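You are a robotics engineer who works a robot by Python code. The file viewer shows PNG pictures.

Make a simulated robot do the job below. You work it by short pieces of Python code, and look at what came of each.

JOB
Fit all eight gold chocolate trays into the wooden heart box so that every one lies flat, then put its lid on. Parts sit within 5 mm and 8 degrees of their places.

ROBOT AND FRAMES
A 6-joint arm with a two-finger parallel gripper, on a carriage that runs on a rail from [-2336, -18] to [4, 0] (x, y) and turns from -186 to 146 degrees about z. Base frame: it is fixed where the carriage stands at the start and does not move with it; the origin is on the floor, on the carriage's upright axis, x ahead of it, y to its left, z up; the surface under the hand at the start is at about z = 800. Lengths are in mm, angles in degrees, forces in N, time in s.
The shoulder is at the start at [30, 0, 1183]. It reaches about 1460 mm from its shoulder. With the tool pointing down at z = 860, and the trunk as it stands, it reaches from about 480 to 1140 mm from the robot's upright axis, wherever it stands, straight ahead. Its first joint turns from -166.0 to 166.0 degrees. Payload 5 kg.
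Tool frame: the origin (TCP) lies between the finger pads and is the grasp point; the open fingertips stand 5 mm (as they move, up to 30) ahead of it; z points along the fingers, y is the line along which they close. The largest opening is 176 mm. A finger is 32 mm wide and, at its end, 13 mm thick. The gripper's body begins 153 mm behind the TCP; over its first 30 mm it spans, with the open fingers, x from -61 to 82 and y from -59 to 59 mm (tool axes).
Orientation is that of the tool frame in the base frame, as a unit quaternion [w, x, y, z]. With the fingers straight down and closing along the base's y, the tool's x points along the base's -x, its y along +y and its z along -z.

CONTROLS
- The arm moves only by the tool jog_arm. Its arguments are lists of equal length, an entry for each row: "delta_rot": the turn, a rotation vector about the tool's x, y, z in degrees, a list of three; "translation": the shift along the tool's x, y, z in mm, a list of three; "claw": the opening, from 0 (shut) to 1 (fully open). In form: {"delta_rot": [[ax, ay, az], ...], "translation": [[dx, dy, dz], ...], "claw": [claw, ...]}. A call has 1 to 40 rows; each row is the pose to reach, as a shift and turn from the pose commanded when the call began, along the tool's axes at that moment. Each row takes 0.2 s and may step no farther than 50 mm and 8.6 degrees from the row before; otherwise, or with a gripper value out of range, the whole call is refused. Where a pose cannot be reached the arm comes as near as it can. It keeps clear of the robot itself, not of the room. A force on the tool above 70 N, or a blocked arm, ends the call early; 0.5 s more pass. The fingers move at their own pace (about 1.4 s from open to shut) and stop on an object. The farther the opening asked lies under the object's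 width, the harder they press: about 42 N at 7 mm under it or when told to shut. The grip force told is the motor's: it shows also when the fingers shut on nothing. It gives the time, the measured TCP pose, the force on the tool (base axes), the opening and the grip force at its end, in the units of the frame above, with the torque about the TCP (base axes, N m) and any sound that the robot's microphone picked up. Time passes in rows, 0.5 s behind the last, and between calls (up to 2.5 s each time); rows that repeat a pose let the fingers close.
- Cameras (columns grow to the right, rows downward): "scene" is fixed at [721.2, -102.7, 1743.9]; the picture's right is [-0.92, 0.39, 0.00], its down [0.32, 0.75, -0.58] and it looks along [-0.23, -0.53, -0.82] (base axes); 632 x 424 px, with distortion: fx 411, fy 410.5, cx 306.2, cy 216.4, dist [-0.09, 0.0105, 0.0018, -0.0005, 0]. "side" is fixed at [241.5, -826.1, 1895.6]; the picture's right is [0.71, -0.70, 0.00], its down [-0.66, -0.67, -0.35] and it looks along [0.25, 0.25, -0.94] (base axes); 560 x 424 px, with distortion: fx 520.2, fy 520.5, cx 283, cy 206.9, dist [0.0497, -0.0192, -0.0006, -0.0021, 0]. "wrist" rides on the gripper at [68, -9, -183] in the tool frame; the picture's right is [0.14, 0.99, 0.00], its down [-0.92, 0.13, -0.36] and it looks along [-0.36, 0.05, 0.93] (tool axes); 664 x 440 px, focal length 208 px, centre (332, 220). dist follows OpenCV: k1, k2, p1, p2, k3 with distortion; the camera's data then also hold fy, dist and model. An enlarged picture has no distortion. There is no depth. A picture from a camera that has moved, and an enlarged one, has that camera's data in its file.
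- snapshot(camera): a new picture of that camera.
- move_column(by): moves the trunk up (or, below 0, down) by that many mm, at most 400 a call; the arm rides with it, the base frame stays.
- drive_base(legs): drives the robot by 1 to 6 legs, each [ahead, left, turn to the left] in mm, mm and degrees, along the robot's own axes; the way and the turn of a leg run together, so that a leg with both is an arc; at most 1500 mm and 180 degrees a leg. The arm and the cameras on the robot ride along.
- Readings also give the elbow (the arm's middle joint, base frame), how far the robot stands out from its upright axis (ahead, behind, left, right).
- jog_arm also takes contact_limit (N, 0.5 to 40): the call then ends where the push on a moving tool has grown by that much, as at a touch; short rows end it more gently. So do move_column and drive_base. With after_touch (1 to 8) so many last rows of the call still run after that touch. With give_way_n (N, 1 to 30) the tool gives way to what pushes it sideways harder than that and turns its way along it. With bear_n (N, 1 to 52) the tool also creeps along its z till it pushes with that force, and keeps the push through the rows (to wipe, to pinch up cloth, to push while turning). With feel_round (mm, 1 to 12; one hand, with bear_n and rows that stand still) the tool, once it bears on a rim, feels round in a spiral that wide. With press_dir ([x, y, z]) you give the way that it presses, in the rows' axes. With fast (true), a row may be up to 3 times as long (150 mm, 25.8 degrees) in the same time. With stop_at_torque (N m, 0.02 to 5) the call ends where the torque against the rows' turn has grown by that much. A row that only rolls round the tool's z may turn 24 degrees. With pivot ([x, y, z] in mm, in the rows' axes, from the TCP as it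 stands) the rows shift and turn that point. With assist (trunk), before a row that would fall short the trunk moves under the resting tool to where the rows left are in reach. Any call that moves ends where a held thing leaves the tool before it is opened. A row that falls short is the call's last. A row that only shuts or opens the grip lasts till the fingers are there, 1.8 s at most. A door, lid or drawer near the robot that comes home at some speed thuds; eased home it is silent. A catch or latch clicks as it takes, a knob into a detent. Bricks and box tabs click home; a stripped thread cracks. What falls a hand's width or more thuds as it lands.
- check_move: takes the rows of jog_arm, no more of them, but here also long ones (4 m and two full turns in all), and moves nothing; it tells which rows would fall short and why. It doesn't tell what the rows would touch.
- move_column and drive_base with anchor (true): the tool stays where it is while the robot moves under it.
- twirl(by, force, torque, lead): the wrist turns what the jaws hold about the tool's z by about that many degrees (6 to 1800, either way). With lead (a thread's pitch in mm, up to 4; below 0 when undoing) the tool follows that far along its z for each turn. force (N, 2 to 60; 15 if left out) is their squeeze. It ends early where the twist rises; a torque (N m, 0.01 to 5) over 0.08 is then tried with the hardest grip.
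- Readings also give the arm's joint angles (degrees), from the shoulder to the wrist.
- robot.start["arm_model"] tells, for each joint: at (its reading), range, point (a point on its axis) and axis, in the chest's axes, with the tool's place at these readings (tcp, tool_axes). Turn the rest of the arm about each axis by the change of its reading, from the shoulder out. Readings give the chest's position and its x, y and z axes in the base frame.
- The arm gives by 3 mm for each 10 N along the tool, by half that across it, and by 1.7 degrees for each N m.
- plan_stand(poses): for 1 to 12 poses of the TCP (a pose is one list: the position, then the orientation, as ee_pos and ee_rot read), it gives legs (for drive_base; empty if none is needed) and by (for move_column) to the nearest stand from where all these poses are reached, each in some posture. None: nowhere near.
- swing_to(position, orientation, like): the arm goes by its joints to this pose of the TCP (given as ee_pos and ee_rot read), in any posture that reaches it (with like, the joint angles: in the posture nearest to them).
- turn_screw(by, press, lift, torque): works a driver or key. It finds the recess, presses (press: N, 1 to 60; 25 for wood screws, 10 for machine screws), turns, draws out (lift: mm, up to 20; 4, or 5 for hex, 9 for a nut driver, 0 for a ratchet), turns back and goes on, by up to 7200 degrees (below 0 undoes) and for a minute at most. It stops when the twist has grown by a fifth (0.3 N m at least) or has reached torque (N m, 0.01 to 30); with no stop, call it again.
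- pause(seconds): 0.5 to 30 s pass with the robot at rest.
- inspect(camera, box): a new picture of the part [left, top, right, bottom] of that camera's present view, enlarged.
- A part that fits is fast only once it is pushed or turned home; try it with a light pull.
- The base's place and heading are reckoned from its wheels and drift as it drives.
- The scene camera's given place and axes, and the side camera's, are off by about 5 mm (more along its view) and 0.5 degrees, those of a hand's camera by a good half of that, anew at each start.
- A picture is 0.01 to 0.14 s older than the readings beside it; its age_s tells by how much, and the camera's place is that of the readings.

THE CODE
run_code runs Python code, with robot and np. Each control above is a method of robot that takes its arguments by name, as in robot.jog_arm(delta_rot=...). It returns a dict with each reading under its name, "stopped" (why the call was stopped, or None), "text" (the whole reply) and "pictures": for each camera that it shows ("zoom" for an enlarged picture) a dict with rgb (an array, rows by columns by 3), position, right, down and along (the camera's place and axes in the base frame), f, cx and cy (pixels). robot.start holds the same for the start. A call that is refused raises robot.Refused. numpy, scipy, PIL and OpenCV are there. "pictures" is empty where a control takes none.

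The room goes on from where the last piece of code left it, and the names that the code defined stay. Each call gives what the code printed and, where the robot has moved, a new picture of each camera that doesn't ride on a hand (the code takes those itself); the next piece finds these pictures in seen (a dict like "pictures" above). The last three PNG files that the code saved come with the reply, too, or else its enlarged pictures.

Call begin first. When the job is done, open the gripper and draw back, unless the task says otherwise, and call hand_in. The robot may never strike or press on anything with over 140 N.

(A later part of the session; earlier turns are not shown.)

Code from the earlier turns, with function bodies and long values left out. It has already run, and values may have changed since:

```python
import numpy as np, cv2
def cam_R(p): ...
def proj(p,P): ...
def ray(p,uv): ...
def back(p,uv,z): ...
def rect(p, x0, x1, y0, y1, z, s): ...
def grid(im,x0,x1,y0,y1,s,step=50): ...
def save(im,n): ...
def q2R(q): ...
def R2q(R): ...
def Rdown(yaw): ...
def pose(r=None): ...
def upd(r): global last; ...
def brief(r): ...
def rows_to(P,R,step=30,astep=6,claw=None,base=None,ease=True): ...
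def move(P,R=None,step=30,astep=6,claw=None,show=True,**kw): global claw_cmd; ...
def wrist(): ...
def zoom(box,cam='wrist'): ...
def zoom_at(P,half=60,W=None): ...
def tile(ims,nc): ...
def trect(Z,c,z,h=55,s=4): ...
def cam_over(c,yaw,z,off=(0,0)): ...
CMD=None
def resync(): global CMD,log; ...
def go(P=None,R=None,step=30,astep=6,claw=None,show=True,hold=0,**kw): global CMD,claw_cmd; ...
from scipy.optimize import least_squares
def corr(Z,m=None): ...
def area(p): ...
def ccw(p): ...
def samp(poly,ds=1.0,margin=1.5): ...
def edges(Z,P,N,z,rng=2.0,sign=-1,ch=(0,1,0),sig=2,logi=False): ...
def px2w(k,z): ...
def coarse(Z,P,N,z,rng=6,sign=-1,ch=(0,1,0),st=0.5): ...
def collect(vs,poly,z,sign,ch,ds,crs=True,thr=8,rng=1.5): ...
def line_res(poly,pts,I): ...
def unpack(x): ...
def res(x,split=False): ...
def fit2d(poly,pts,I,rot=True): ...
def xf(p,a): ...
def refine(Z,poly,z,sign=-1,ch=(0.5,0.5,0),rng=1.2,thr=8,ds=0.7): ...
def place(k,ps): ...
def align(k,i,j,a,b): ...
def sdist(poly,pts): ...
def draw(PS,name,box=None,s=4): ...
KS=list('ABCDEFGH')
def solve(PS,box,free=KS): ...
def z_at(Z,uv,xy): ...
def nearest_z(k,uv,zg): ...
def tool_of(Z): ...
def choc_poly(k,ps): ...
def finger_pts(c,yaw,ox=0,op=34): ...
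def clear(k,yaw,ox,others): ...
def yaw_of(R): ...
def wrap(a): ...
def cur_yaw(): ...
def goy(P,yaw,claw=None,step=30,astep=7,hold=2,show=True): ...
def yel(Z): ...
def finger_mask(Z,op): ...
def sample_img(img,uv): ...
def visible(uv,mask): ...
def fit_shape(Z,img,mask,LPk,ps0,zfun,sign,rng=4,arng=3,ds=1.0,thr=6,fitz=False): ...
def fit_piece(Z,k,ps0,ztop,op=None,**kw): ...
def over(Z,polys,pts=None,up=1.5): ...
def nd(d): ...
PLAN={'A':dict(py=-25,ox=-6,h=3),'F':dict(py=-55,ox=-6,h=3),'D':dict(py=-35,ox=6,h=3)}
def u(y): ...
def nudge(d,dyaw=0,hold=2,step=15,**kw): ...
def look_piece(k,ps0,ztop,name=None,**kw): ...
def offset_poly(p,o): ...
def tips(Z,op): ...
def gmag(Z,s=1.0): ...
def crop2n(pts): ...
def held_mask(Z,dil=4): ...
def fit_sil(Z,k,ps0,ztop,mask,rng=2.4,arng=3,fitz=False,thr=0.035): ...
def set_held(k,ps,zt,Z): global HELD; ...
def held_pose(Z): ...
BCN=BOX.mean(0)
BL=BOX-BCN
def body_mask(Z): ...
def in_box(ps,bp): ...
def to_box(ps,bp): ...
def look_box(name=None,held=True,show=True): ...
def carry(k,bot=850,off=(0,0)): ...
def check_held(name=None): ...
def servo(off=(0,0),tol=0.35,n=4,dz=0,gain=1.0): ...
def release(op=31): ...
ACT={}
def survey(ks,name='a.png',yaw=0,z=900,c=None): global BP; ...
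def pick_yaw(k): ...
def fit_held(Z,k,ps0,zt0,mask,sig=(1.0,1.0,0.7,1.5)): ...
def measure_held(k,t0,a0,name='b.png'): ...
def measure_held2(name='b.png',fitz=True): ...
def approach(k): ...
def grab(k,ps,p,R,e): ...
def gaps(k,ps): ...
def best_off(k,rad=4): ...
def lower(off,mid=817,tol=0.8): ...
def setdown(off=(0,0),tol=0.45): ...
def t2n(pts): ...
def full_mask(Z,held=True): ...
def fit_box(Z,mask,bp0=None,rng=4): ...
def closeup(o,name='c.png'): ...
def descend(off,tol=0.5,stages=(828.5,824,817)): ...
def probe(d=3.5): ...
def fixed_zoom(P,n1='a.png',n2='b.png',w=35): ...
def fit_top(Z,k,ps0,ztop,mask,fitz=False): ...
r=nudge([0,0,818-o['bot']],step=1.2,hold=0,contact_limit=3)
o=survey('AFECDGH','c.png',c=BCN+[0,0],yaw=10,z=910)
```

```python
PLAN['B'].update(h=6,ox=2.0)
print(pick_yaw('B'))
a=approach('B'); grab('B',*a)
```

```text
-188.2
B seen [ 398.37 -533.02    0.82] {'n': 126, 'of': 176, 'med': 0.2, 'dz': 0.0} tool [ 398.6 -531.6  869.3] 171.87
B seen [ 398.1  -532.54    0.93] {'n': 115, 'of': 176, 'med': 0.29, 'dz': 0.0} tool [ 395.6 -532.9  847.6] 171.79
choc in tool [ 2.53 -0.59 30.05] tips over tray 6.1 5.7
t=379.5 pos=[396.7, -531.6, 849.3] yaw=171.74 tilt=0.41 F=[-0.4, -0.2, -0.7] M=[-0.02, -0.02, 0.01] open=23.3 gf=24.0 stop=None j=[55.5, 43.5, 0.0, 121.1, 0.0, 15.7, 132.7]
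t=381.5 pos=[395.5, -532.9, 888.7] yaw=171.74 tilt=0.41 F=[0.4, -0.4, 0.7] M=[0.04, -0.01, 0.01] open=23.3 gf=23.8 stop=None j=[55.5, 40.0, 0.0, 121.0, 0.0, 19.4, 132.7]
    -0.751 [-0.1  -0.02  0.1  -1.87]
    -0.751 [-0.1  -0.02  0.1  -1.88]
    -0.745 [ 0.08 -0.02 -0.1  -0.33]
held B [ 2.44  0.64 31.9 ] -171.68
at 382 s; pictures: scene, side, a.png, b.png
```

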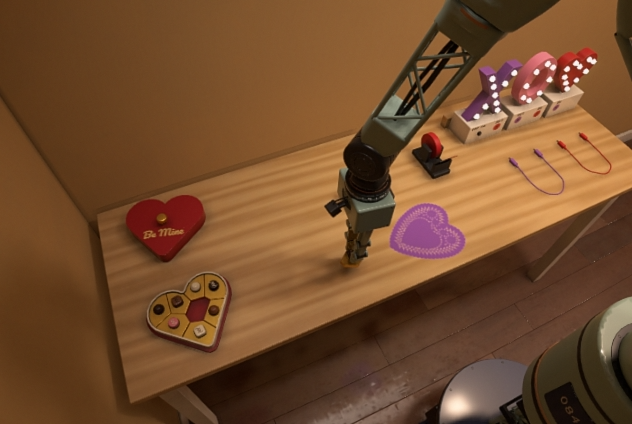

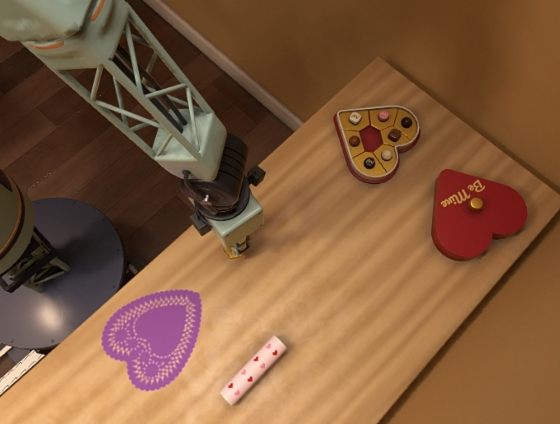

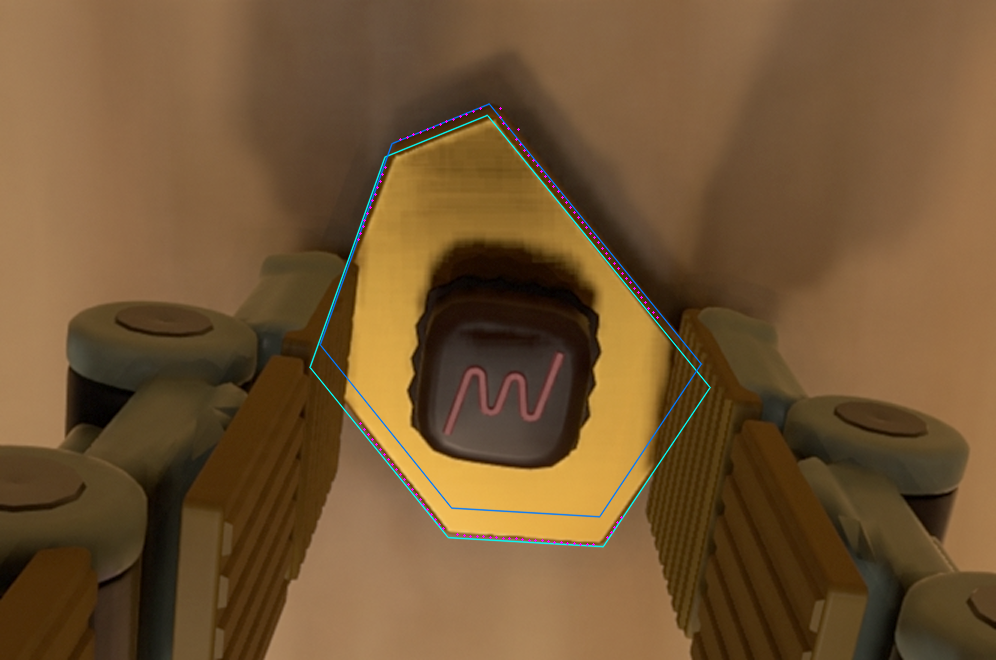

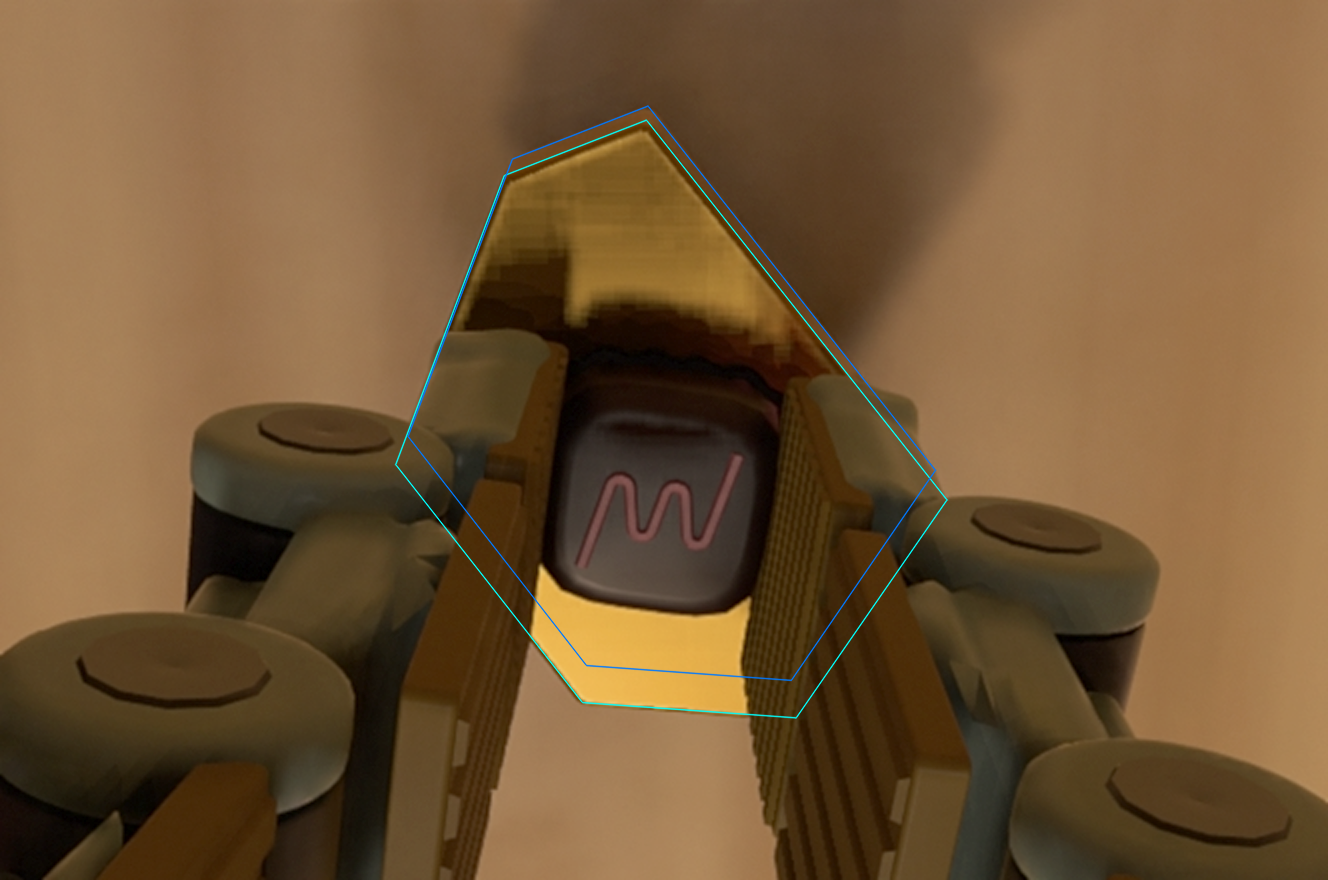

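```python
HELD['t']=np.array([2.55,0.6,30.3]); HELD['a']=-171.8
cand=measure_held2('b.png')
set_held('B',*cand[0])
off=np.array([0.3,0.0])
carry('B',850,off)
o=look_box(); e=o['err']+np.r_[off,0]; nudge([*e[:2],829.5-o['bot']],e[2],show=False,step=3,hold=0,contact_limit=3)
upd(robot.pause(seconds=0.5))
o=servo(off,tol=0.45,gain=0.8); closeup(o); look_box('a.png',show=False); print({a:round(b,1) for a,b in gaps('B',o['ps']).items() if b<5})
```

```text
fixed z [ 0.14 -0.05 -0.23] {'n': 128, 'of': 256, 'med': 0.01, 'dz': 0.0}
free z [ 0.14 -0.04 -0.22] {'n': 128, 'of': 256, 'med': 0.0, 'dz': 0.0}
    -0.759 [-0.15  0.    0.05 -1.66]
    -0.759 [-0.16  0.    0.03 -1.7 ]
    -0.754 [ 0.03 -0.01 -0.1  -0.09]
held B [ 2.69  0.62 30.3 ] -172.03
t=389.8 pos=[799.3, -560.9, 892.9] yaw=10.10 tilt=0.26 F=[0.5, 0.6, -0.1] M=[0.0, -0.01, -0.03] open=23.3 gf=24.1 stop=None j=[36.1, 56.9, 0.0, 74.1, -0.1, 49.2, -46.2]
box [ 2.51 -0.88  0.15] dz 1.1 {'n': 463, 'med': 0.2} | to go [0.77 0.66 0.04] bottom z 850.1
box [ 0.67 -0.07  0.2 ] dz -0.1 {'n': 486, 'med': 0.2} | to go [-0.73 -0.32  0.05] bottom z 830.0
   F [-0.1, 0.8, -0.9]
box [ 0.68 -0.1   0.2 ] dz -0.0 {'n': 486, 'med': 0.2} | to go [-0.72 -0.34  0.05] bottom z 830.0
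   F [-0.2, 0.3, 0.4]
box [ 1.09 -0.78  0.04] dz -0.2 {'n': 486, 'med': 0.2} | to go [-0.27  0.63  0.05] bottom z 829.9
   F [0.1, -0.7, -0.5]
box [ 1.39 -1.43  0.08] dz -0.2 {'n': 487, 'med': 0.2} | to go [-0.8  -0.43  0.05] bottom z 828.9
   F [0.0, -0.2, -0.1]
box [ 2.18 -0.26  0.21] dz 0.4 {'n': 485, 'med': 0.19} | to go [0.7  0.3  0.07] bottom z 828.8
{'F': np.float64(1.5), 'E': np.float64(2.0), 'C': np.float64(0.3), 'D': np.float64(0.7), 'G': np.float64(2.5), 'H': np.float64(2.8)}
at 396 s; pictures: scene, side, b.png, c.png, a.png
```

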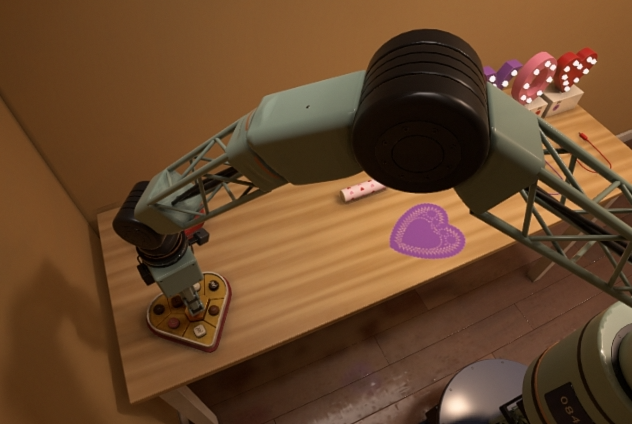

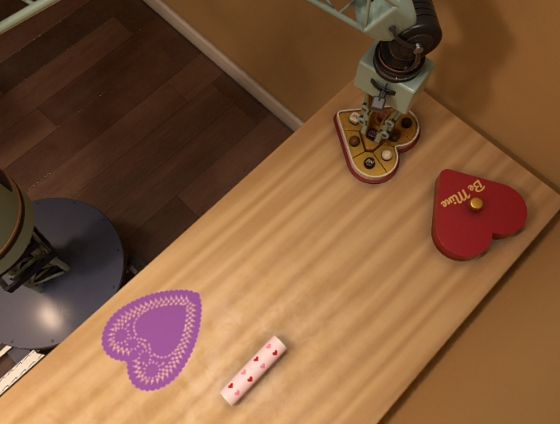

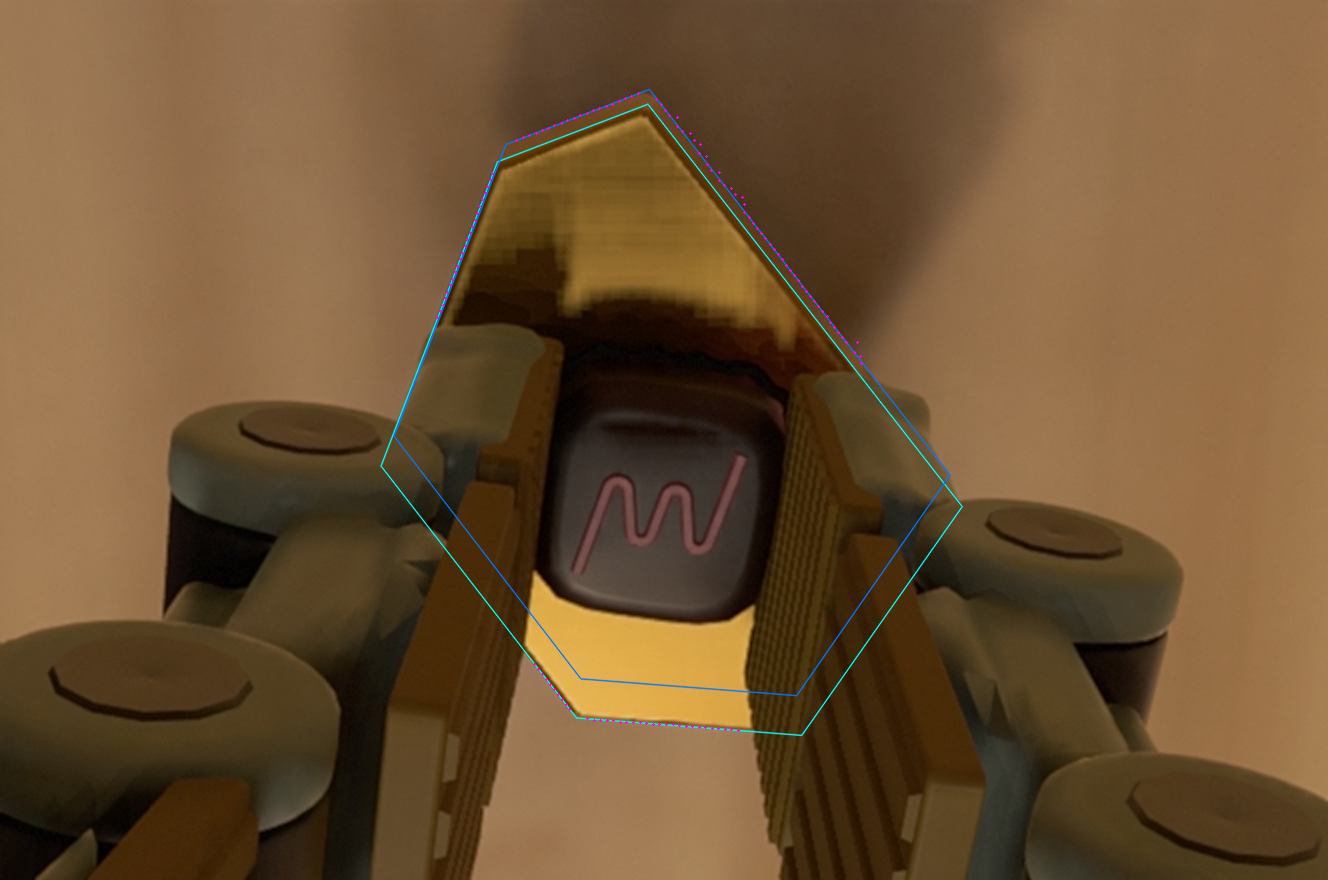

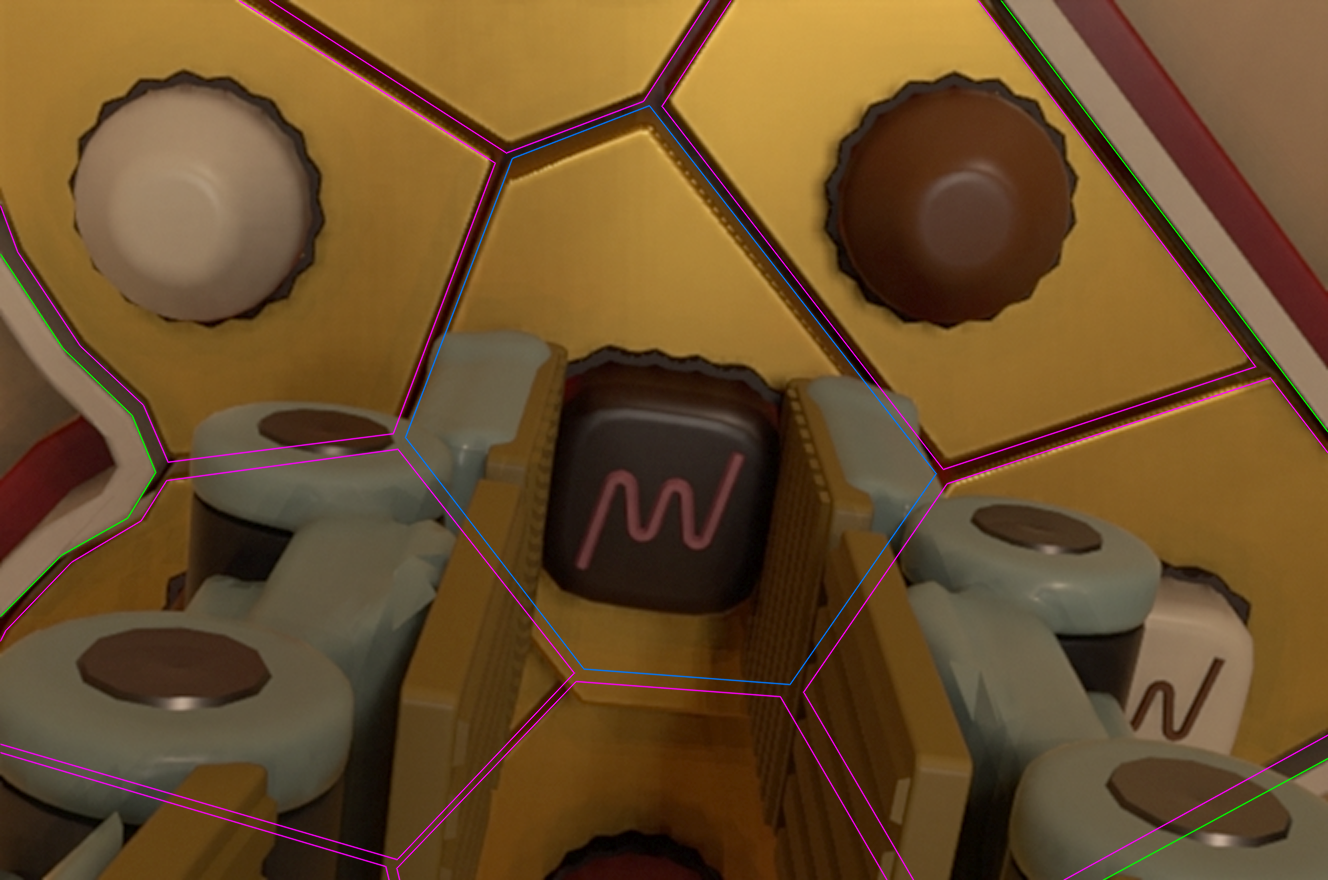

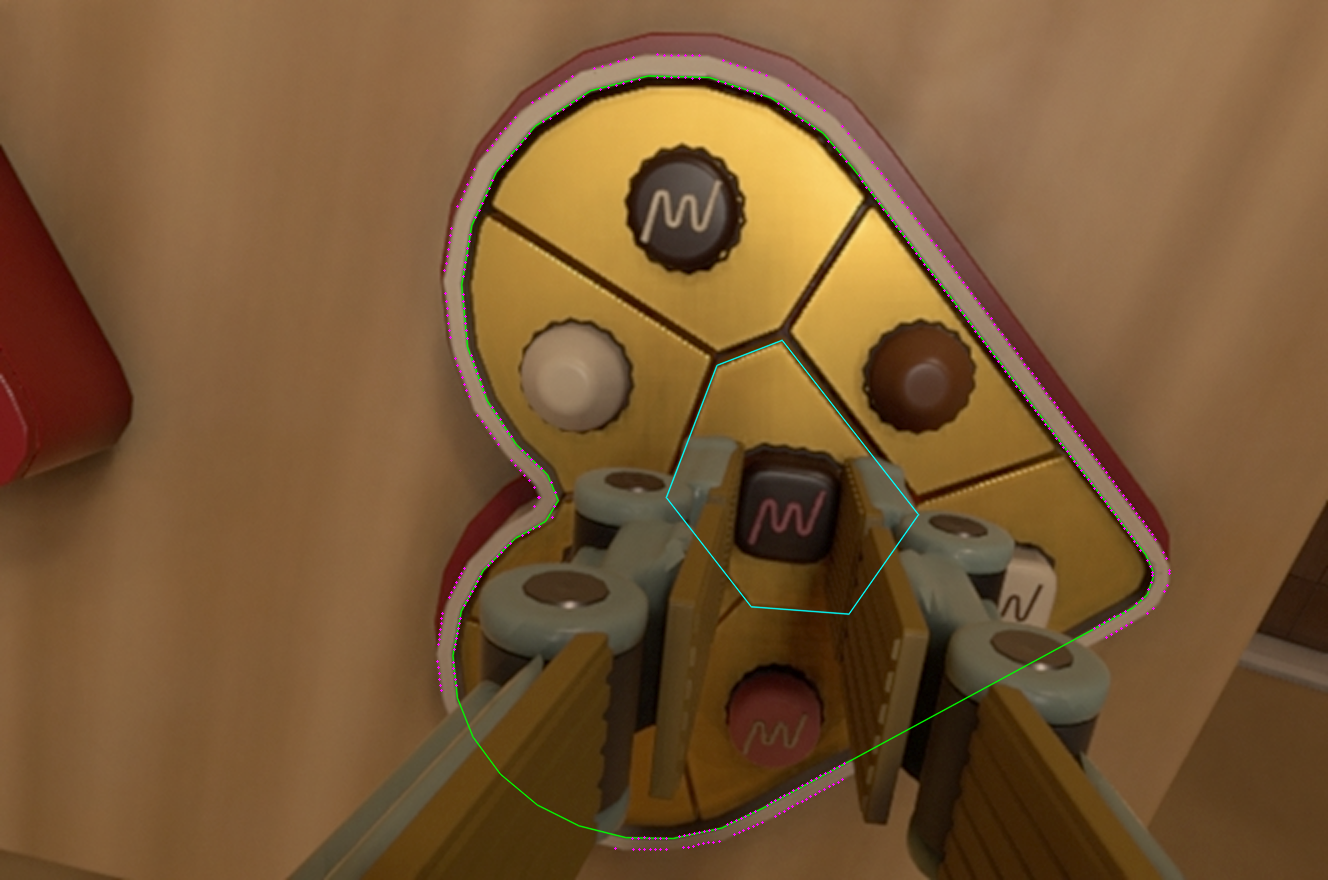

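```python
def G_(o): return {a:round(float(b),1) for a,b in gaps(HELD['k'],o['ps']).items() if b<5}
nudge([0.9,0.2,-0.3],show=False); o=look_box(); print(G_(o))
for i in range(4):
    if min(G_(o).values())>=0.8: break
    e=o['err']+np.r_[off,0]; nudge([*(e[:2]*0.7),0],show=False); o=look_box(); print(G_(o))
r=nudge([0,0,818-o['bot']],step=1.2,hold=0,contact_limit=3); upd(robot.pause(seconds=0.5))
o=look_box(); print(G_(o)); closeup(o)
```

```text
box [1.47 0.43 0.11] dz 0.2 {'n': 487, 'med': 0.19} | to go [-0.81 -0.26  0.  ] bottom z 828.7
{'F': 2.2, 'E': 1.2, 'C': 1.8, 'D': 1.6, 'G': 1.7, 'H': 1.2}
t=398.5 pos=[801.2, -560.4, 862.5] yaw=10.10 tilt=0.26 F=[0.2, -0.1, 0.1] M=[0.03, -0.03, 0.02] open=23.3 gf=24.0 stop=None j=[36.0, 58.8, 0.0, 74.0, -0.1, 47.4, -46.1]
box [ 0.81 -0.02  0.07] dz -0.3 {'n': 489, 'med': 0.1} | to go [-1.28  0.1   0.06] bottom z 819.5
{'F': 1.8, 'E': 0.6, 'C': 2.0, 'D': 2.2, 'G': 1.9, 'H': 0.9}
at 399 s; pictures: scene, side, c.png
```

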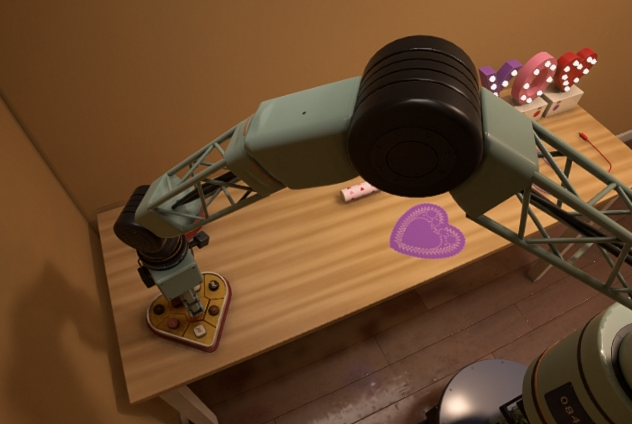

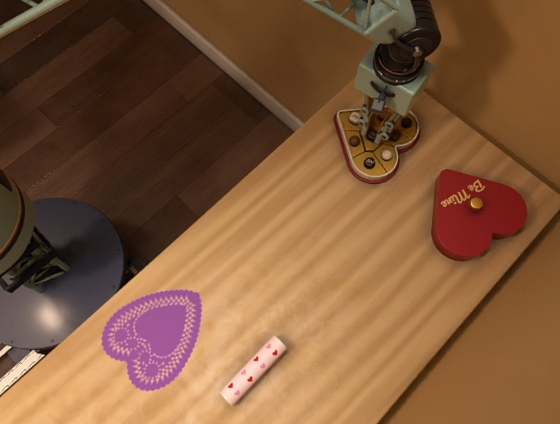

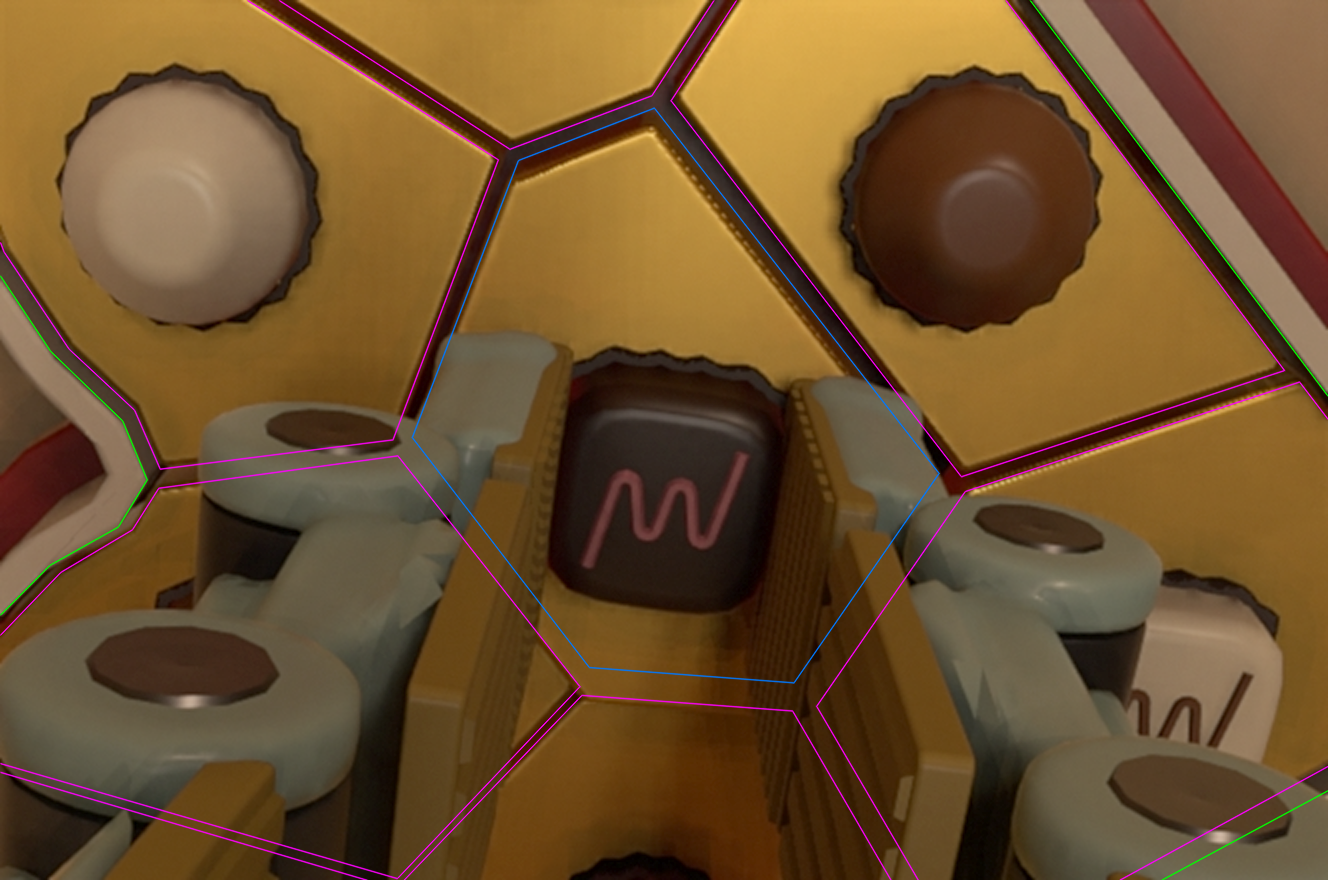

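```python
r=nudge([-0.6,0,-8],step=1,hold=0,contact_limit=3.5); upd(robot.pause(seconds=0.6))
o=look_box(); print(G_(o))
assert o['bot']<816.8
release(30.5)
go(claw=1.0,hold=6,show=False)
o=survey('ABCDEFGH','c.png',c=BCN+[0,0],yaw=0,z=925)
bp,dz=o['bp'],o['dz']; W=wrist()
for k in KS:
    p0=in_box(ACT[k],bp); Zk=zoom_at([*p0[:2],826],52,W)
    ps,d=fit_top(Zk,k,p0,827+dz,full_mask(Zk,False),True); print(k,'top z',827+d['dz'],d['med'],end=' | ')
fixed_zoom([805,-560,830],w=58)
```

```text
t=400.6 pos=[800.0, -560.9, 857.9] yaw=10.10 tilt=0.26 F=[0.0, 0.9, 0.1] M=[0.0, -0.01, 0.01] open=23.3 gf=24.5 stop=stopped in row 5: the force on the tool changed by as much as was asked; the commanded pose now lies on the row's line, as far along as the tool got j=[36.0, 59.0, 0.0, 74.0, -0.1, 47.2, -46.1]
box [1.49 0.21 0.2 ] dz 0.2 {'n': 490, 'med': 0.19} | to go [-1.26  0.22  0.04] bottom z 815.5
{'F': 1.7, 'E': 0.5, 'C': 1.9, 'D': 2.3, 'G': 2.0, 'H': 0.9}
t=402.8 pos=[800.0, -560.9, 857.9] yaw=10.44 tilt=0.23 F=[-0.2, -0.5, -0.2] M=[0.0, 0.0, -0.04] open=30.1 gf=0.1 stop=None j=[36.0, 59.0, 0.0, 74.0, -0.1, 47.2, -46.4]
box [1.26 0.52 0.03] dz 0.4 {'n': 666, 'med': 0.2}
A off [-0.   -0.48 -0.18] {'n': 177, 'of': 177, 'med': 0.1, 'dz': 0.0} wall gap 0.66
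B off [ 2.04 -0.34  0.64] {'n': 172, 'of': 172, 'med': 0.01, 'dz': 0.0} wall gap 27.51
C off [ 0.8  -0.15 -0.22] {'n': 182, 'of': 182, 'med': 0.02, 'dz': 0.0} wall gap 1.05
D off [ 0.53 -0.07 -0.05] {'n': 183, 'of': 183, 'med': 0.1, 'dz': 0.0} wall gap 1.54
E off [ 0.89  0.03 -0.03] {'n': 170, 'of': 170, 'med': 0.01, 'dz': 0.0} wall gap 0.54
F off [ 0.68 -0.22  0.16] {'n': 165, 'of': 165, 'med': 0.1, 'dz': 0.0} wall gap 0.3
G off [0.12 0.39 0.15] {'n': 197, 'of': 197, 'med': 0.09, 'dz': 0.0} wall gap 0.45
H off [ 0.97 -0.61  0.18] {'n': 193, 'of': 193, 'med': 0.1, 'dz': 0.0} wall gap 0.44
A top z 827.7 0.01 | B top z 826.2 0.01 | C top z 827.4 0.0 | D top z 827.9 0.01 | E top z 826.5 0.0 | F top z 828.0 0.01 | G top z 826.8 0.01 | H top z 827.7 0.07 |
at 409 s; pictures: scene, side, c.png, a.png, b.png
```

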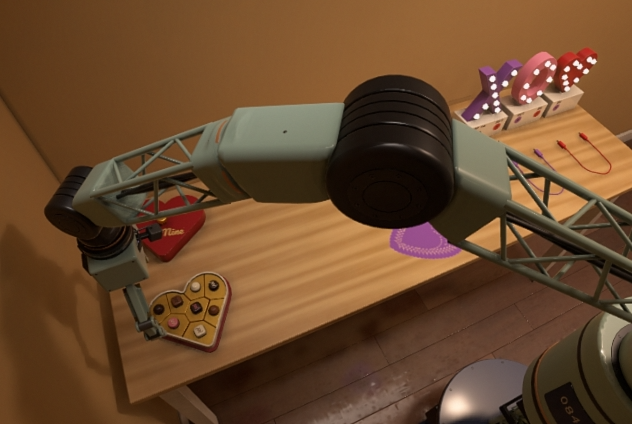

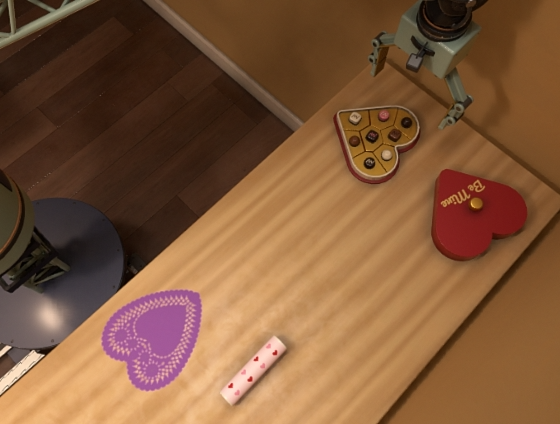

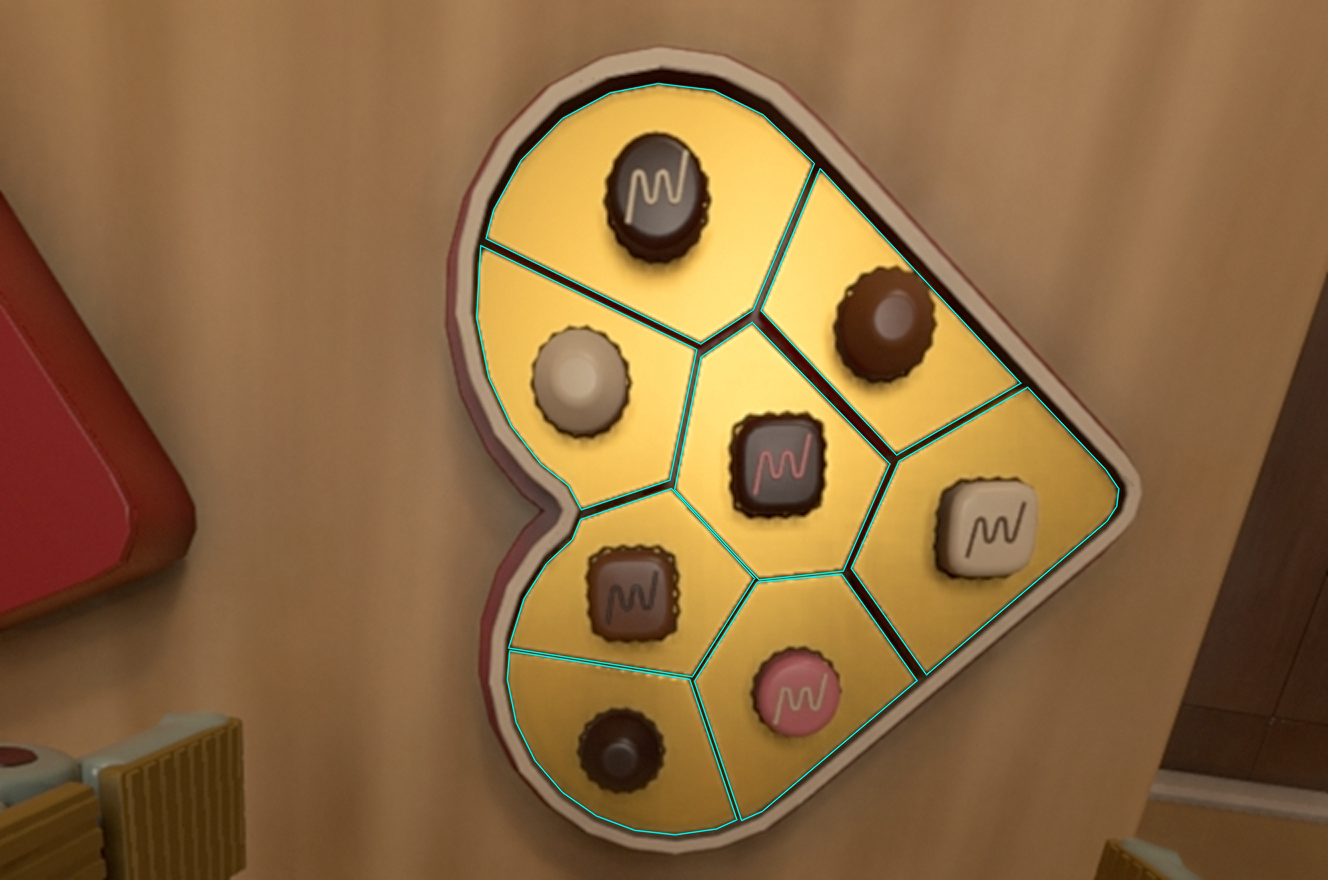

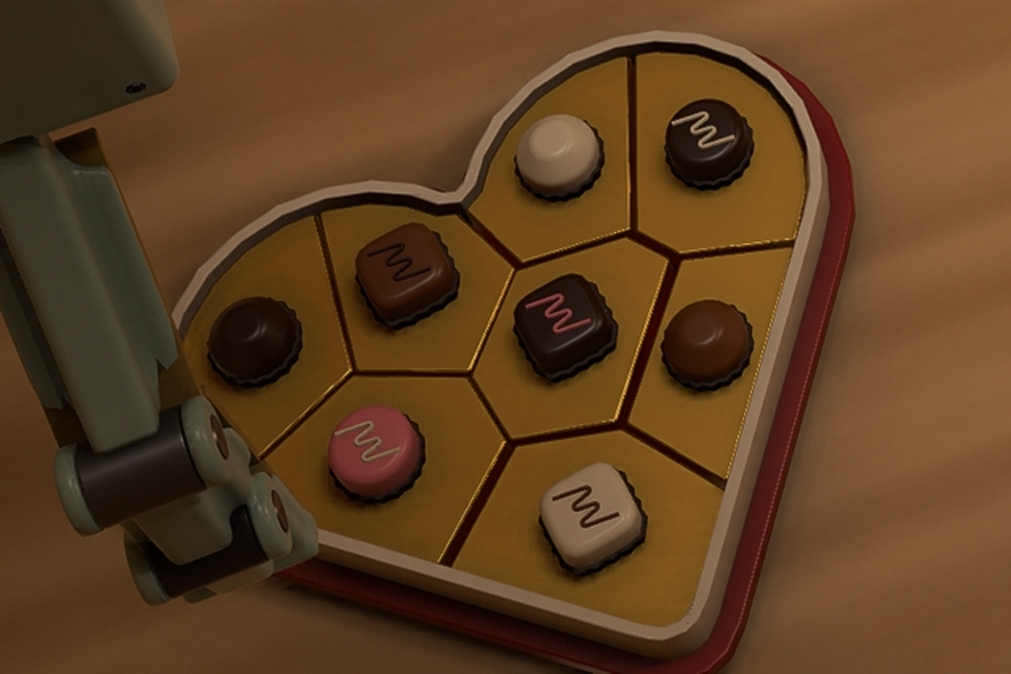

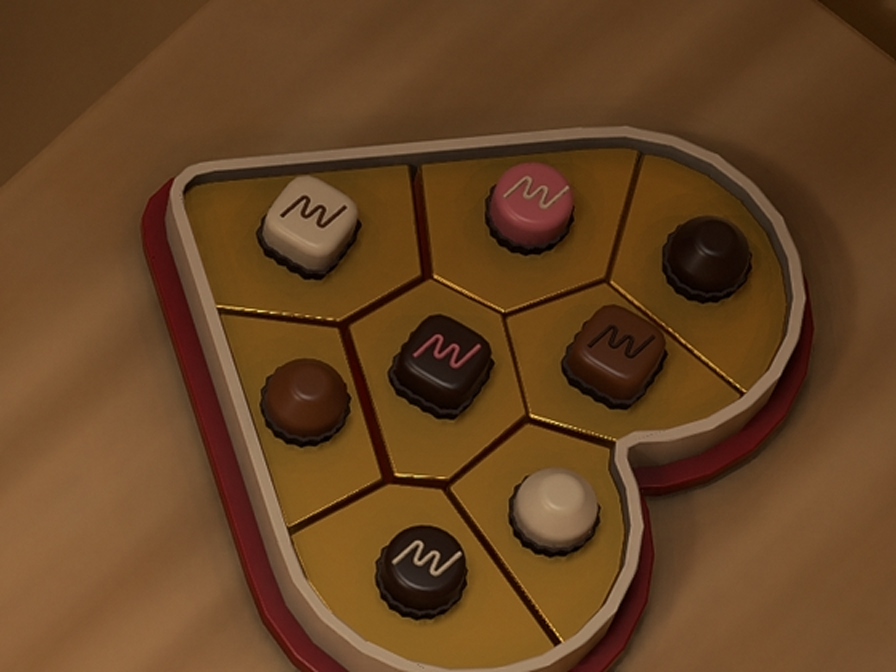

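```python
LC=(812,-832); lidv=[]
for P,yaw in [((740,-740,945),0),((700,-800,945),45),((780,-765,950),112),((830,-720,950),75),((700,-690,930),-45)]:
    rows=rows_to(P,Rdown(yaw),base=CMD); c=robot.check_move(**rows)['text']
    if 'every row' not in c: print(P,yaw,c); continue
    goy(P,yaw); upd(robot.pause(seconds=0.5))
    Z=zoom_at([*LC,845],122); lidv.append(Z)
save(tile([trect(corr(Z),LC,848,130,2) for Z in lidv[:4]],2),'a.png')
save(cv2.resize(lidv[2]['rgb'],None,fx=1.8,fy=1.8),'b.png'); save(cv2.resize(lidv[-1]['rgb'],None,fx=1.8,fy=1.8),'c.png')
Zk=zoom_at([*LC,860],30)
```

```text
t=411.6 pos=[741.2, -740.6, 944.0] yaw=0.34 tilt=0.23 F=[-0.4, 0.7, -0.4] M=[-0.02, 0.01, 0.0] open=176.1 gf=0.1 stop=None j=[46.3, 61.3, 0.0, 56.4, 0.2, 62.6, -46.8]
t=414.0 pos=[701.4, -800.2, 943.8] yaw=45.28 tilt=0.51 F=[0.4, -1.2, 0.2] M=[0.04, 0.03, 0.02] open=176.1 gf=0.1 stop=None j=[50.1, 63.4, 0.0, 51.5, 0.3, 65.4, -95.4]
t=417.0 pos=[779.8, -764.6, 949.9] yaw=112.02 tilt=0.23 F=[0.4, -0.3, 0.0] M=[0.03, 0.03, -0.03] open=176.1 gf=0.1 stop=None j=[45.5, 66.6, 0.0, 43.2, -0.2, 70.2, -157.6]
t=419.2 pos=[829.3, -719.4, 950.4] yaw=75.14 tilt=0.11 F=[0.4, -0.2, 0.1] M=[0.02, -0.02, 0.0] open=176.1 gf=0.1 stop=None j=[41.9, 67.4, 0.0, 41.3, -0.1, 71.5, -117.0]
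t=423.8 pos=[700.5, -690.2, 929.4] yaw=-44.92 tilt=0.00 F=[-0.6, -1.5, -0.5] M=[0.03, 0.0, -0.02] open=176.1 gf=0.0 stop=None j=[45.8, 55.6, 0.0, 71.8, 0.0, 52.7, -0.9]
at 424 s; pictures: scene, side, a.png, b.png, c.png
```

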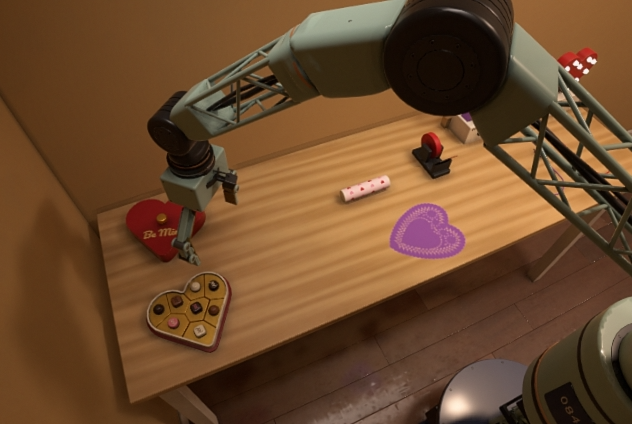

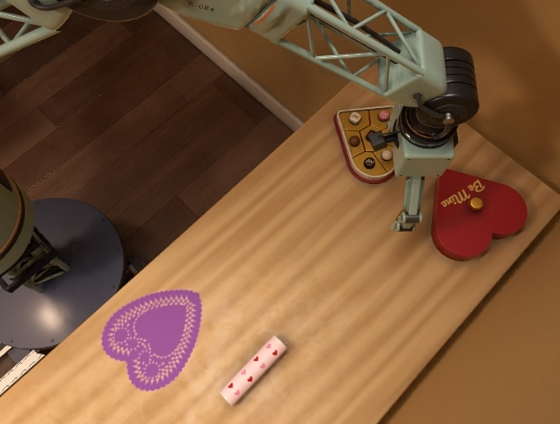

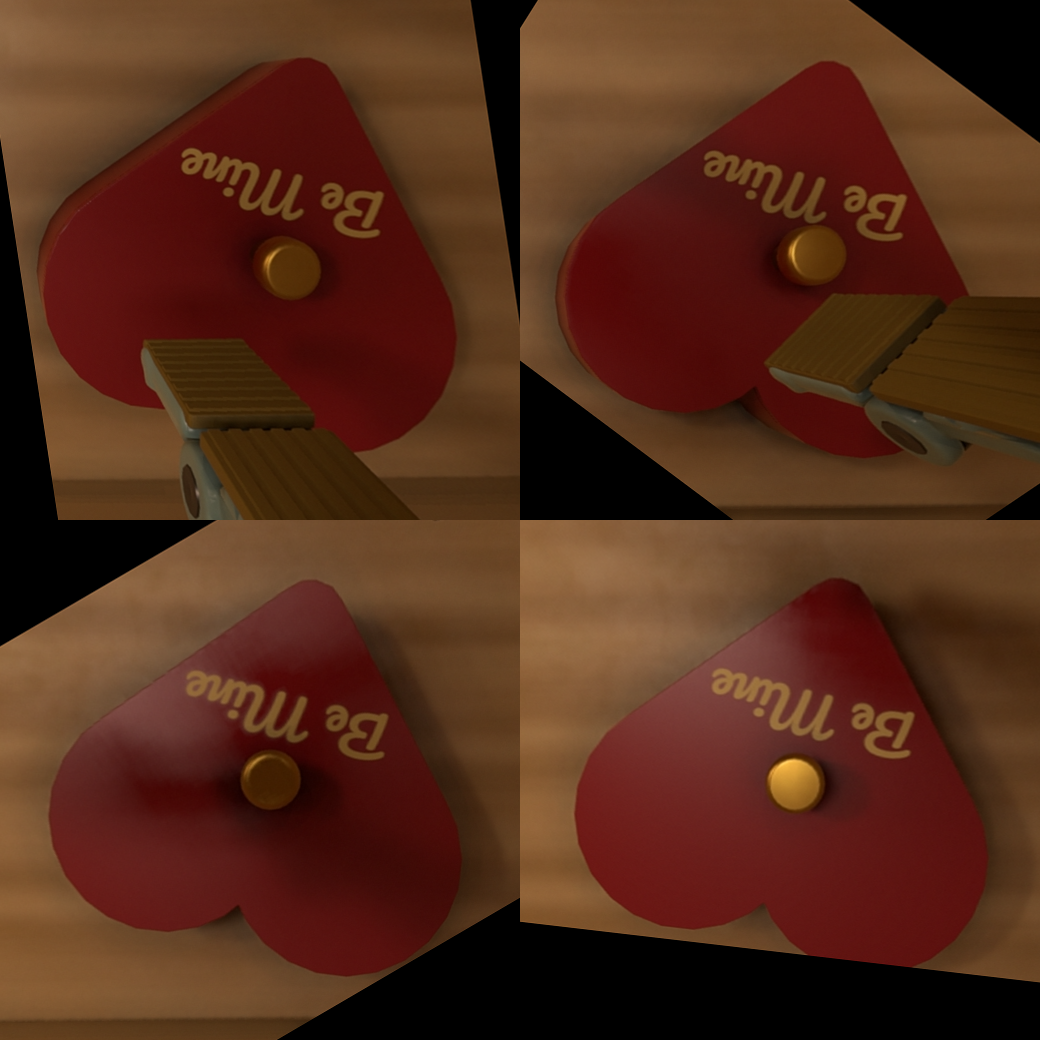

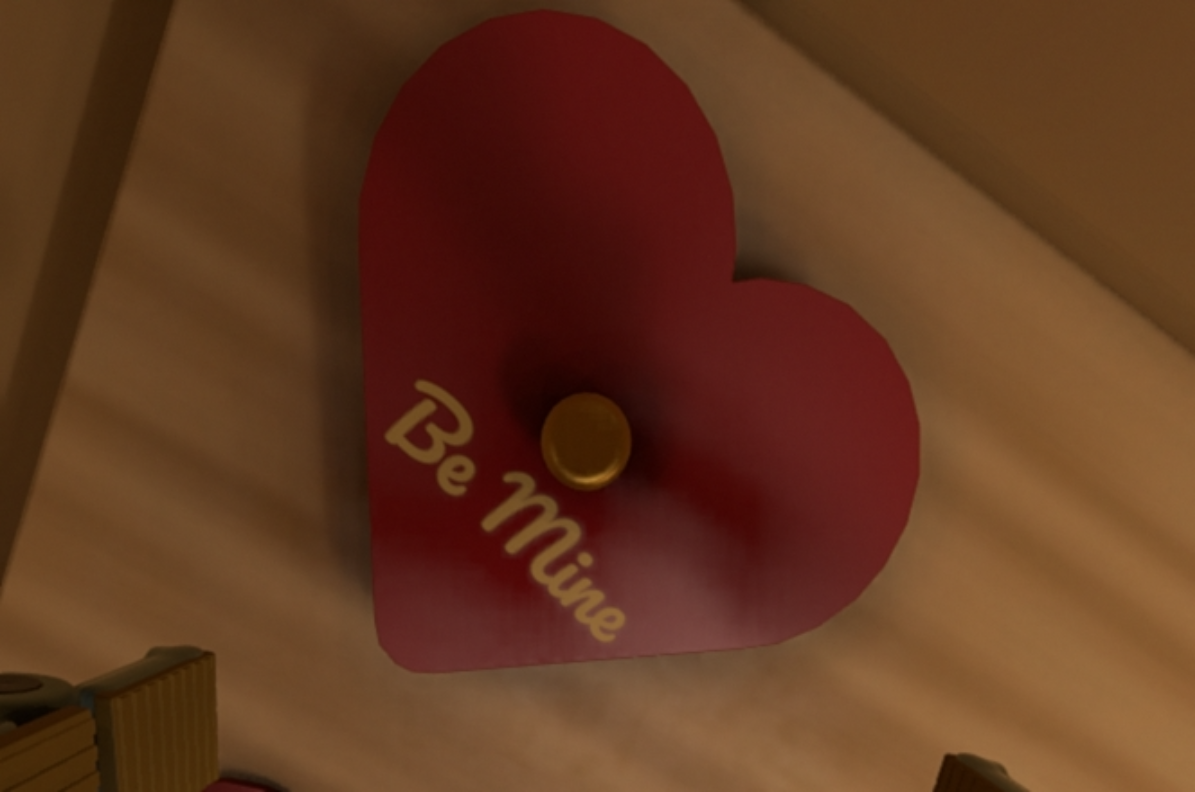

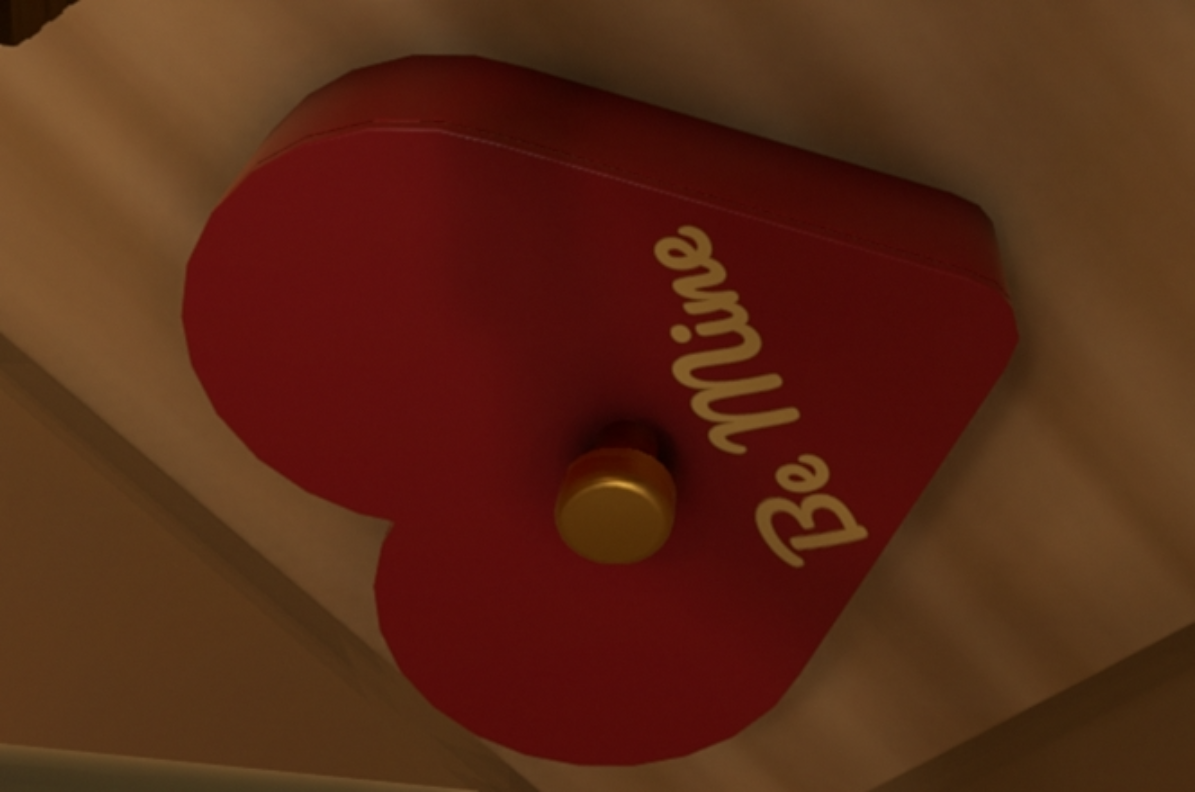

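```python
def redness(Z):
    a=cv2.GaussianBlur(Z['rgb'].astype(np.float32),(0,0),0.7)
    return (a[...,0]-a[...,1])/(a[...,0]+a[...,1]+10)*200
# text features for the top height
def textimg(Z,z): 
    im=rect(corr(Z),760,885,-830,-765,z,4).astype(np.float32); g=im[...,1]-im[...,2]; return g-cv2.GaussianBlur(g,(0,0),15)
def lid_z(z0):
    A=[];b=[]; ref=textimg(lidv[3],z0); c0=corr(lidv[3])['position']
    for Z in lidv:
        (dx,dy),q=cv2.phaseCorrelate(ref,textimg(Z,z0),cv2.createHanningWindow(ref.shape[::-1],cv2.CV_32F)); c=corr(Z)['position']
        v=(np.array([822,-797])-c[:2])/(c[2]-z0); print(round(dx/4,2),round(-dy/4,2),v.round(2),round(q,2))
        A+=[[1,0,v[0]],[0,1,v[1]]]; b+=[dx/4,-dy/4]
    return np.linalg.lstsq(np.array(A),np.array(b),rcond=None)[0]
s_=lid_z(843); print(s_); ZL=843+s_[2]
Z=lidv[2]; Zc=corr(Z)
im=rect(Zc,690,930,-950,-710,ZL,4); a=im.astype(np.float32); red=((a[...,0]-a[...,1])/(a[...,0]+a[...,1]+10)>0.27)|((a[...,1]-a[...,2])<8)&(a.sum(-1)>40)
red=cv2.morphologyEx(red.astype(np.uint8),cv2.MORPH_OPEN,np.ones((5,5),np.uint8))
cs,_=cv2.findContours(red,cv2.RETR_EXTERNAL,cv2.CHAIN_APPROX_NONE); c=max(cs,key=len)[:,0,:].astype(float)
LPTS=np.c_[690+(c[:,0]+.5)/4,-710-(c[:,1]+.5)/4][::4]
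f=lambda x: sdist(xf(BL,x[2])+x[:2],LPTS)-x[3]
s=least_squares(f,[815,-835,-22,9],loss='cauchy',f_scale=0.5); print(s.x,np.median(np.abs(s.fun)),ZL); LID0=s.x.copy()
pl=offset_poly(xf(BL,s.x[2])+s.x[:2],s.x[3])
cv2.polylines(im,[np.round(np.c_[(pl[:,0]-690)*4-.5,(-710-pl[:,1])*4-.5]*16).astype(np.int32)],True,(0,255,0),1,cv2.LINE_AA,4)
save(grid(im,690,930,-950,-710,4,20),'a.png')
save(cv2.resize(np.clip(255*(Zk['rgb']/255.)**0.7,0,255).astype(np.uint8),None,fx=1.5,fy=1.5,interpolation=cv2.INTER_CUBIC),'b.png')
```

```text
-2.55 -0.31 [ 0.52 -0.16] 0.55
-1.43 -0.06 [0.56 0.2 ] 0.46
-2.77 -0.64 [0.03 0.09] 0.47
0.0 0.0 [-0.01 -0.04] 1.0
-0.5 -0.0 [ 0.63 -0.55] 0.57
[-1.39555658 -0.21738202 -0.15533032]
[ 809.61014916 -862.00582637  -23.38419268    8.23131369] 0.23686959634742877 842.8446696795683
at 424 s; pictures: a.png, b.png
```

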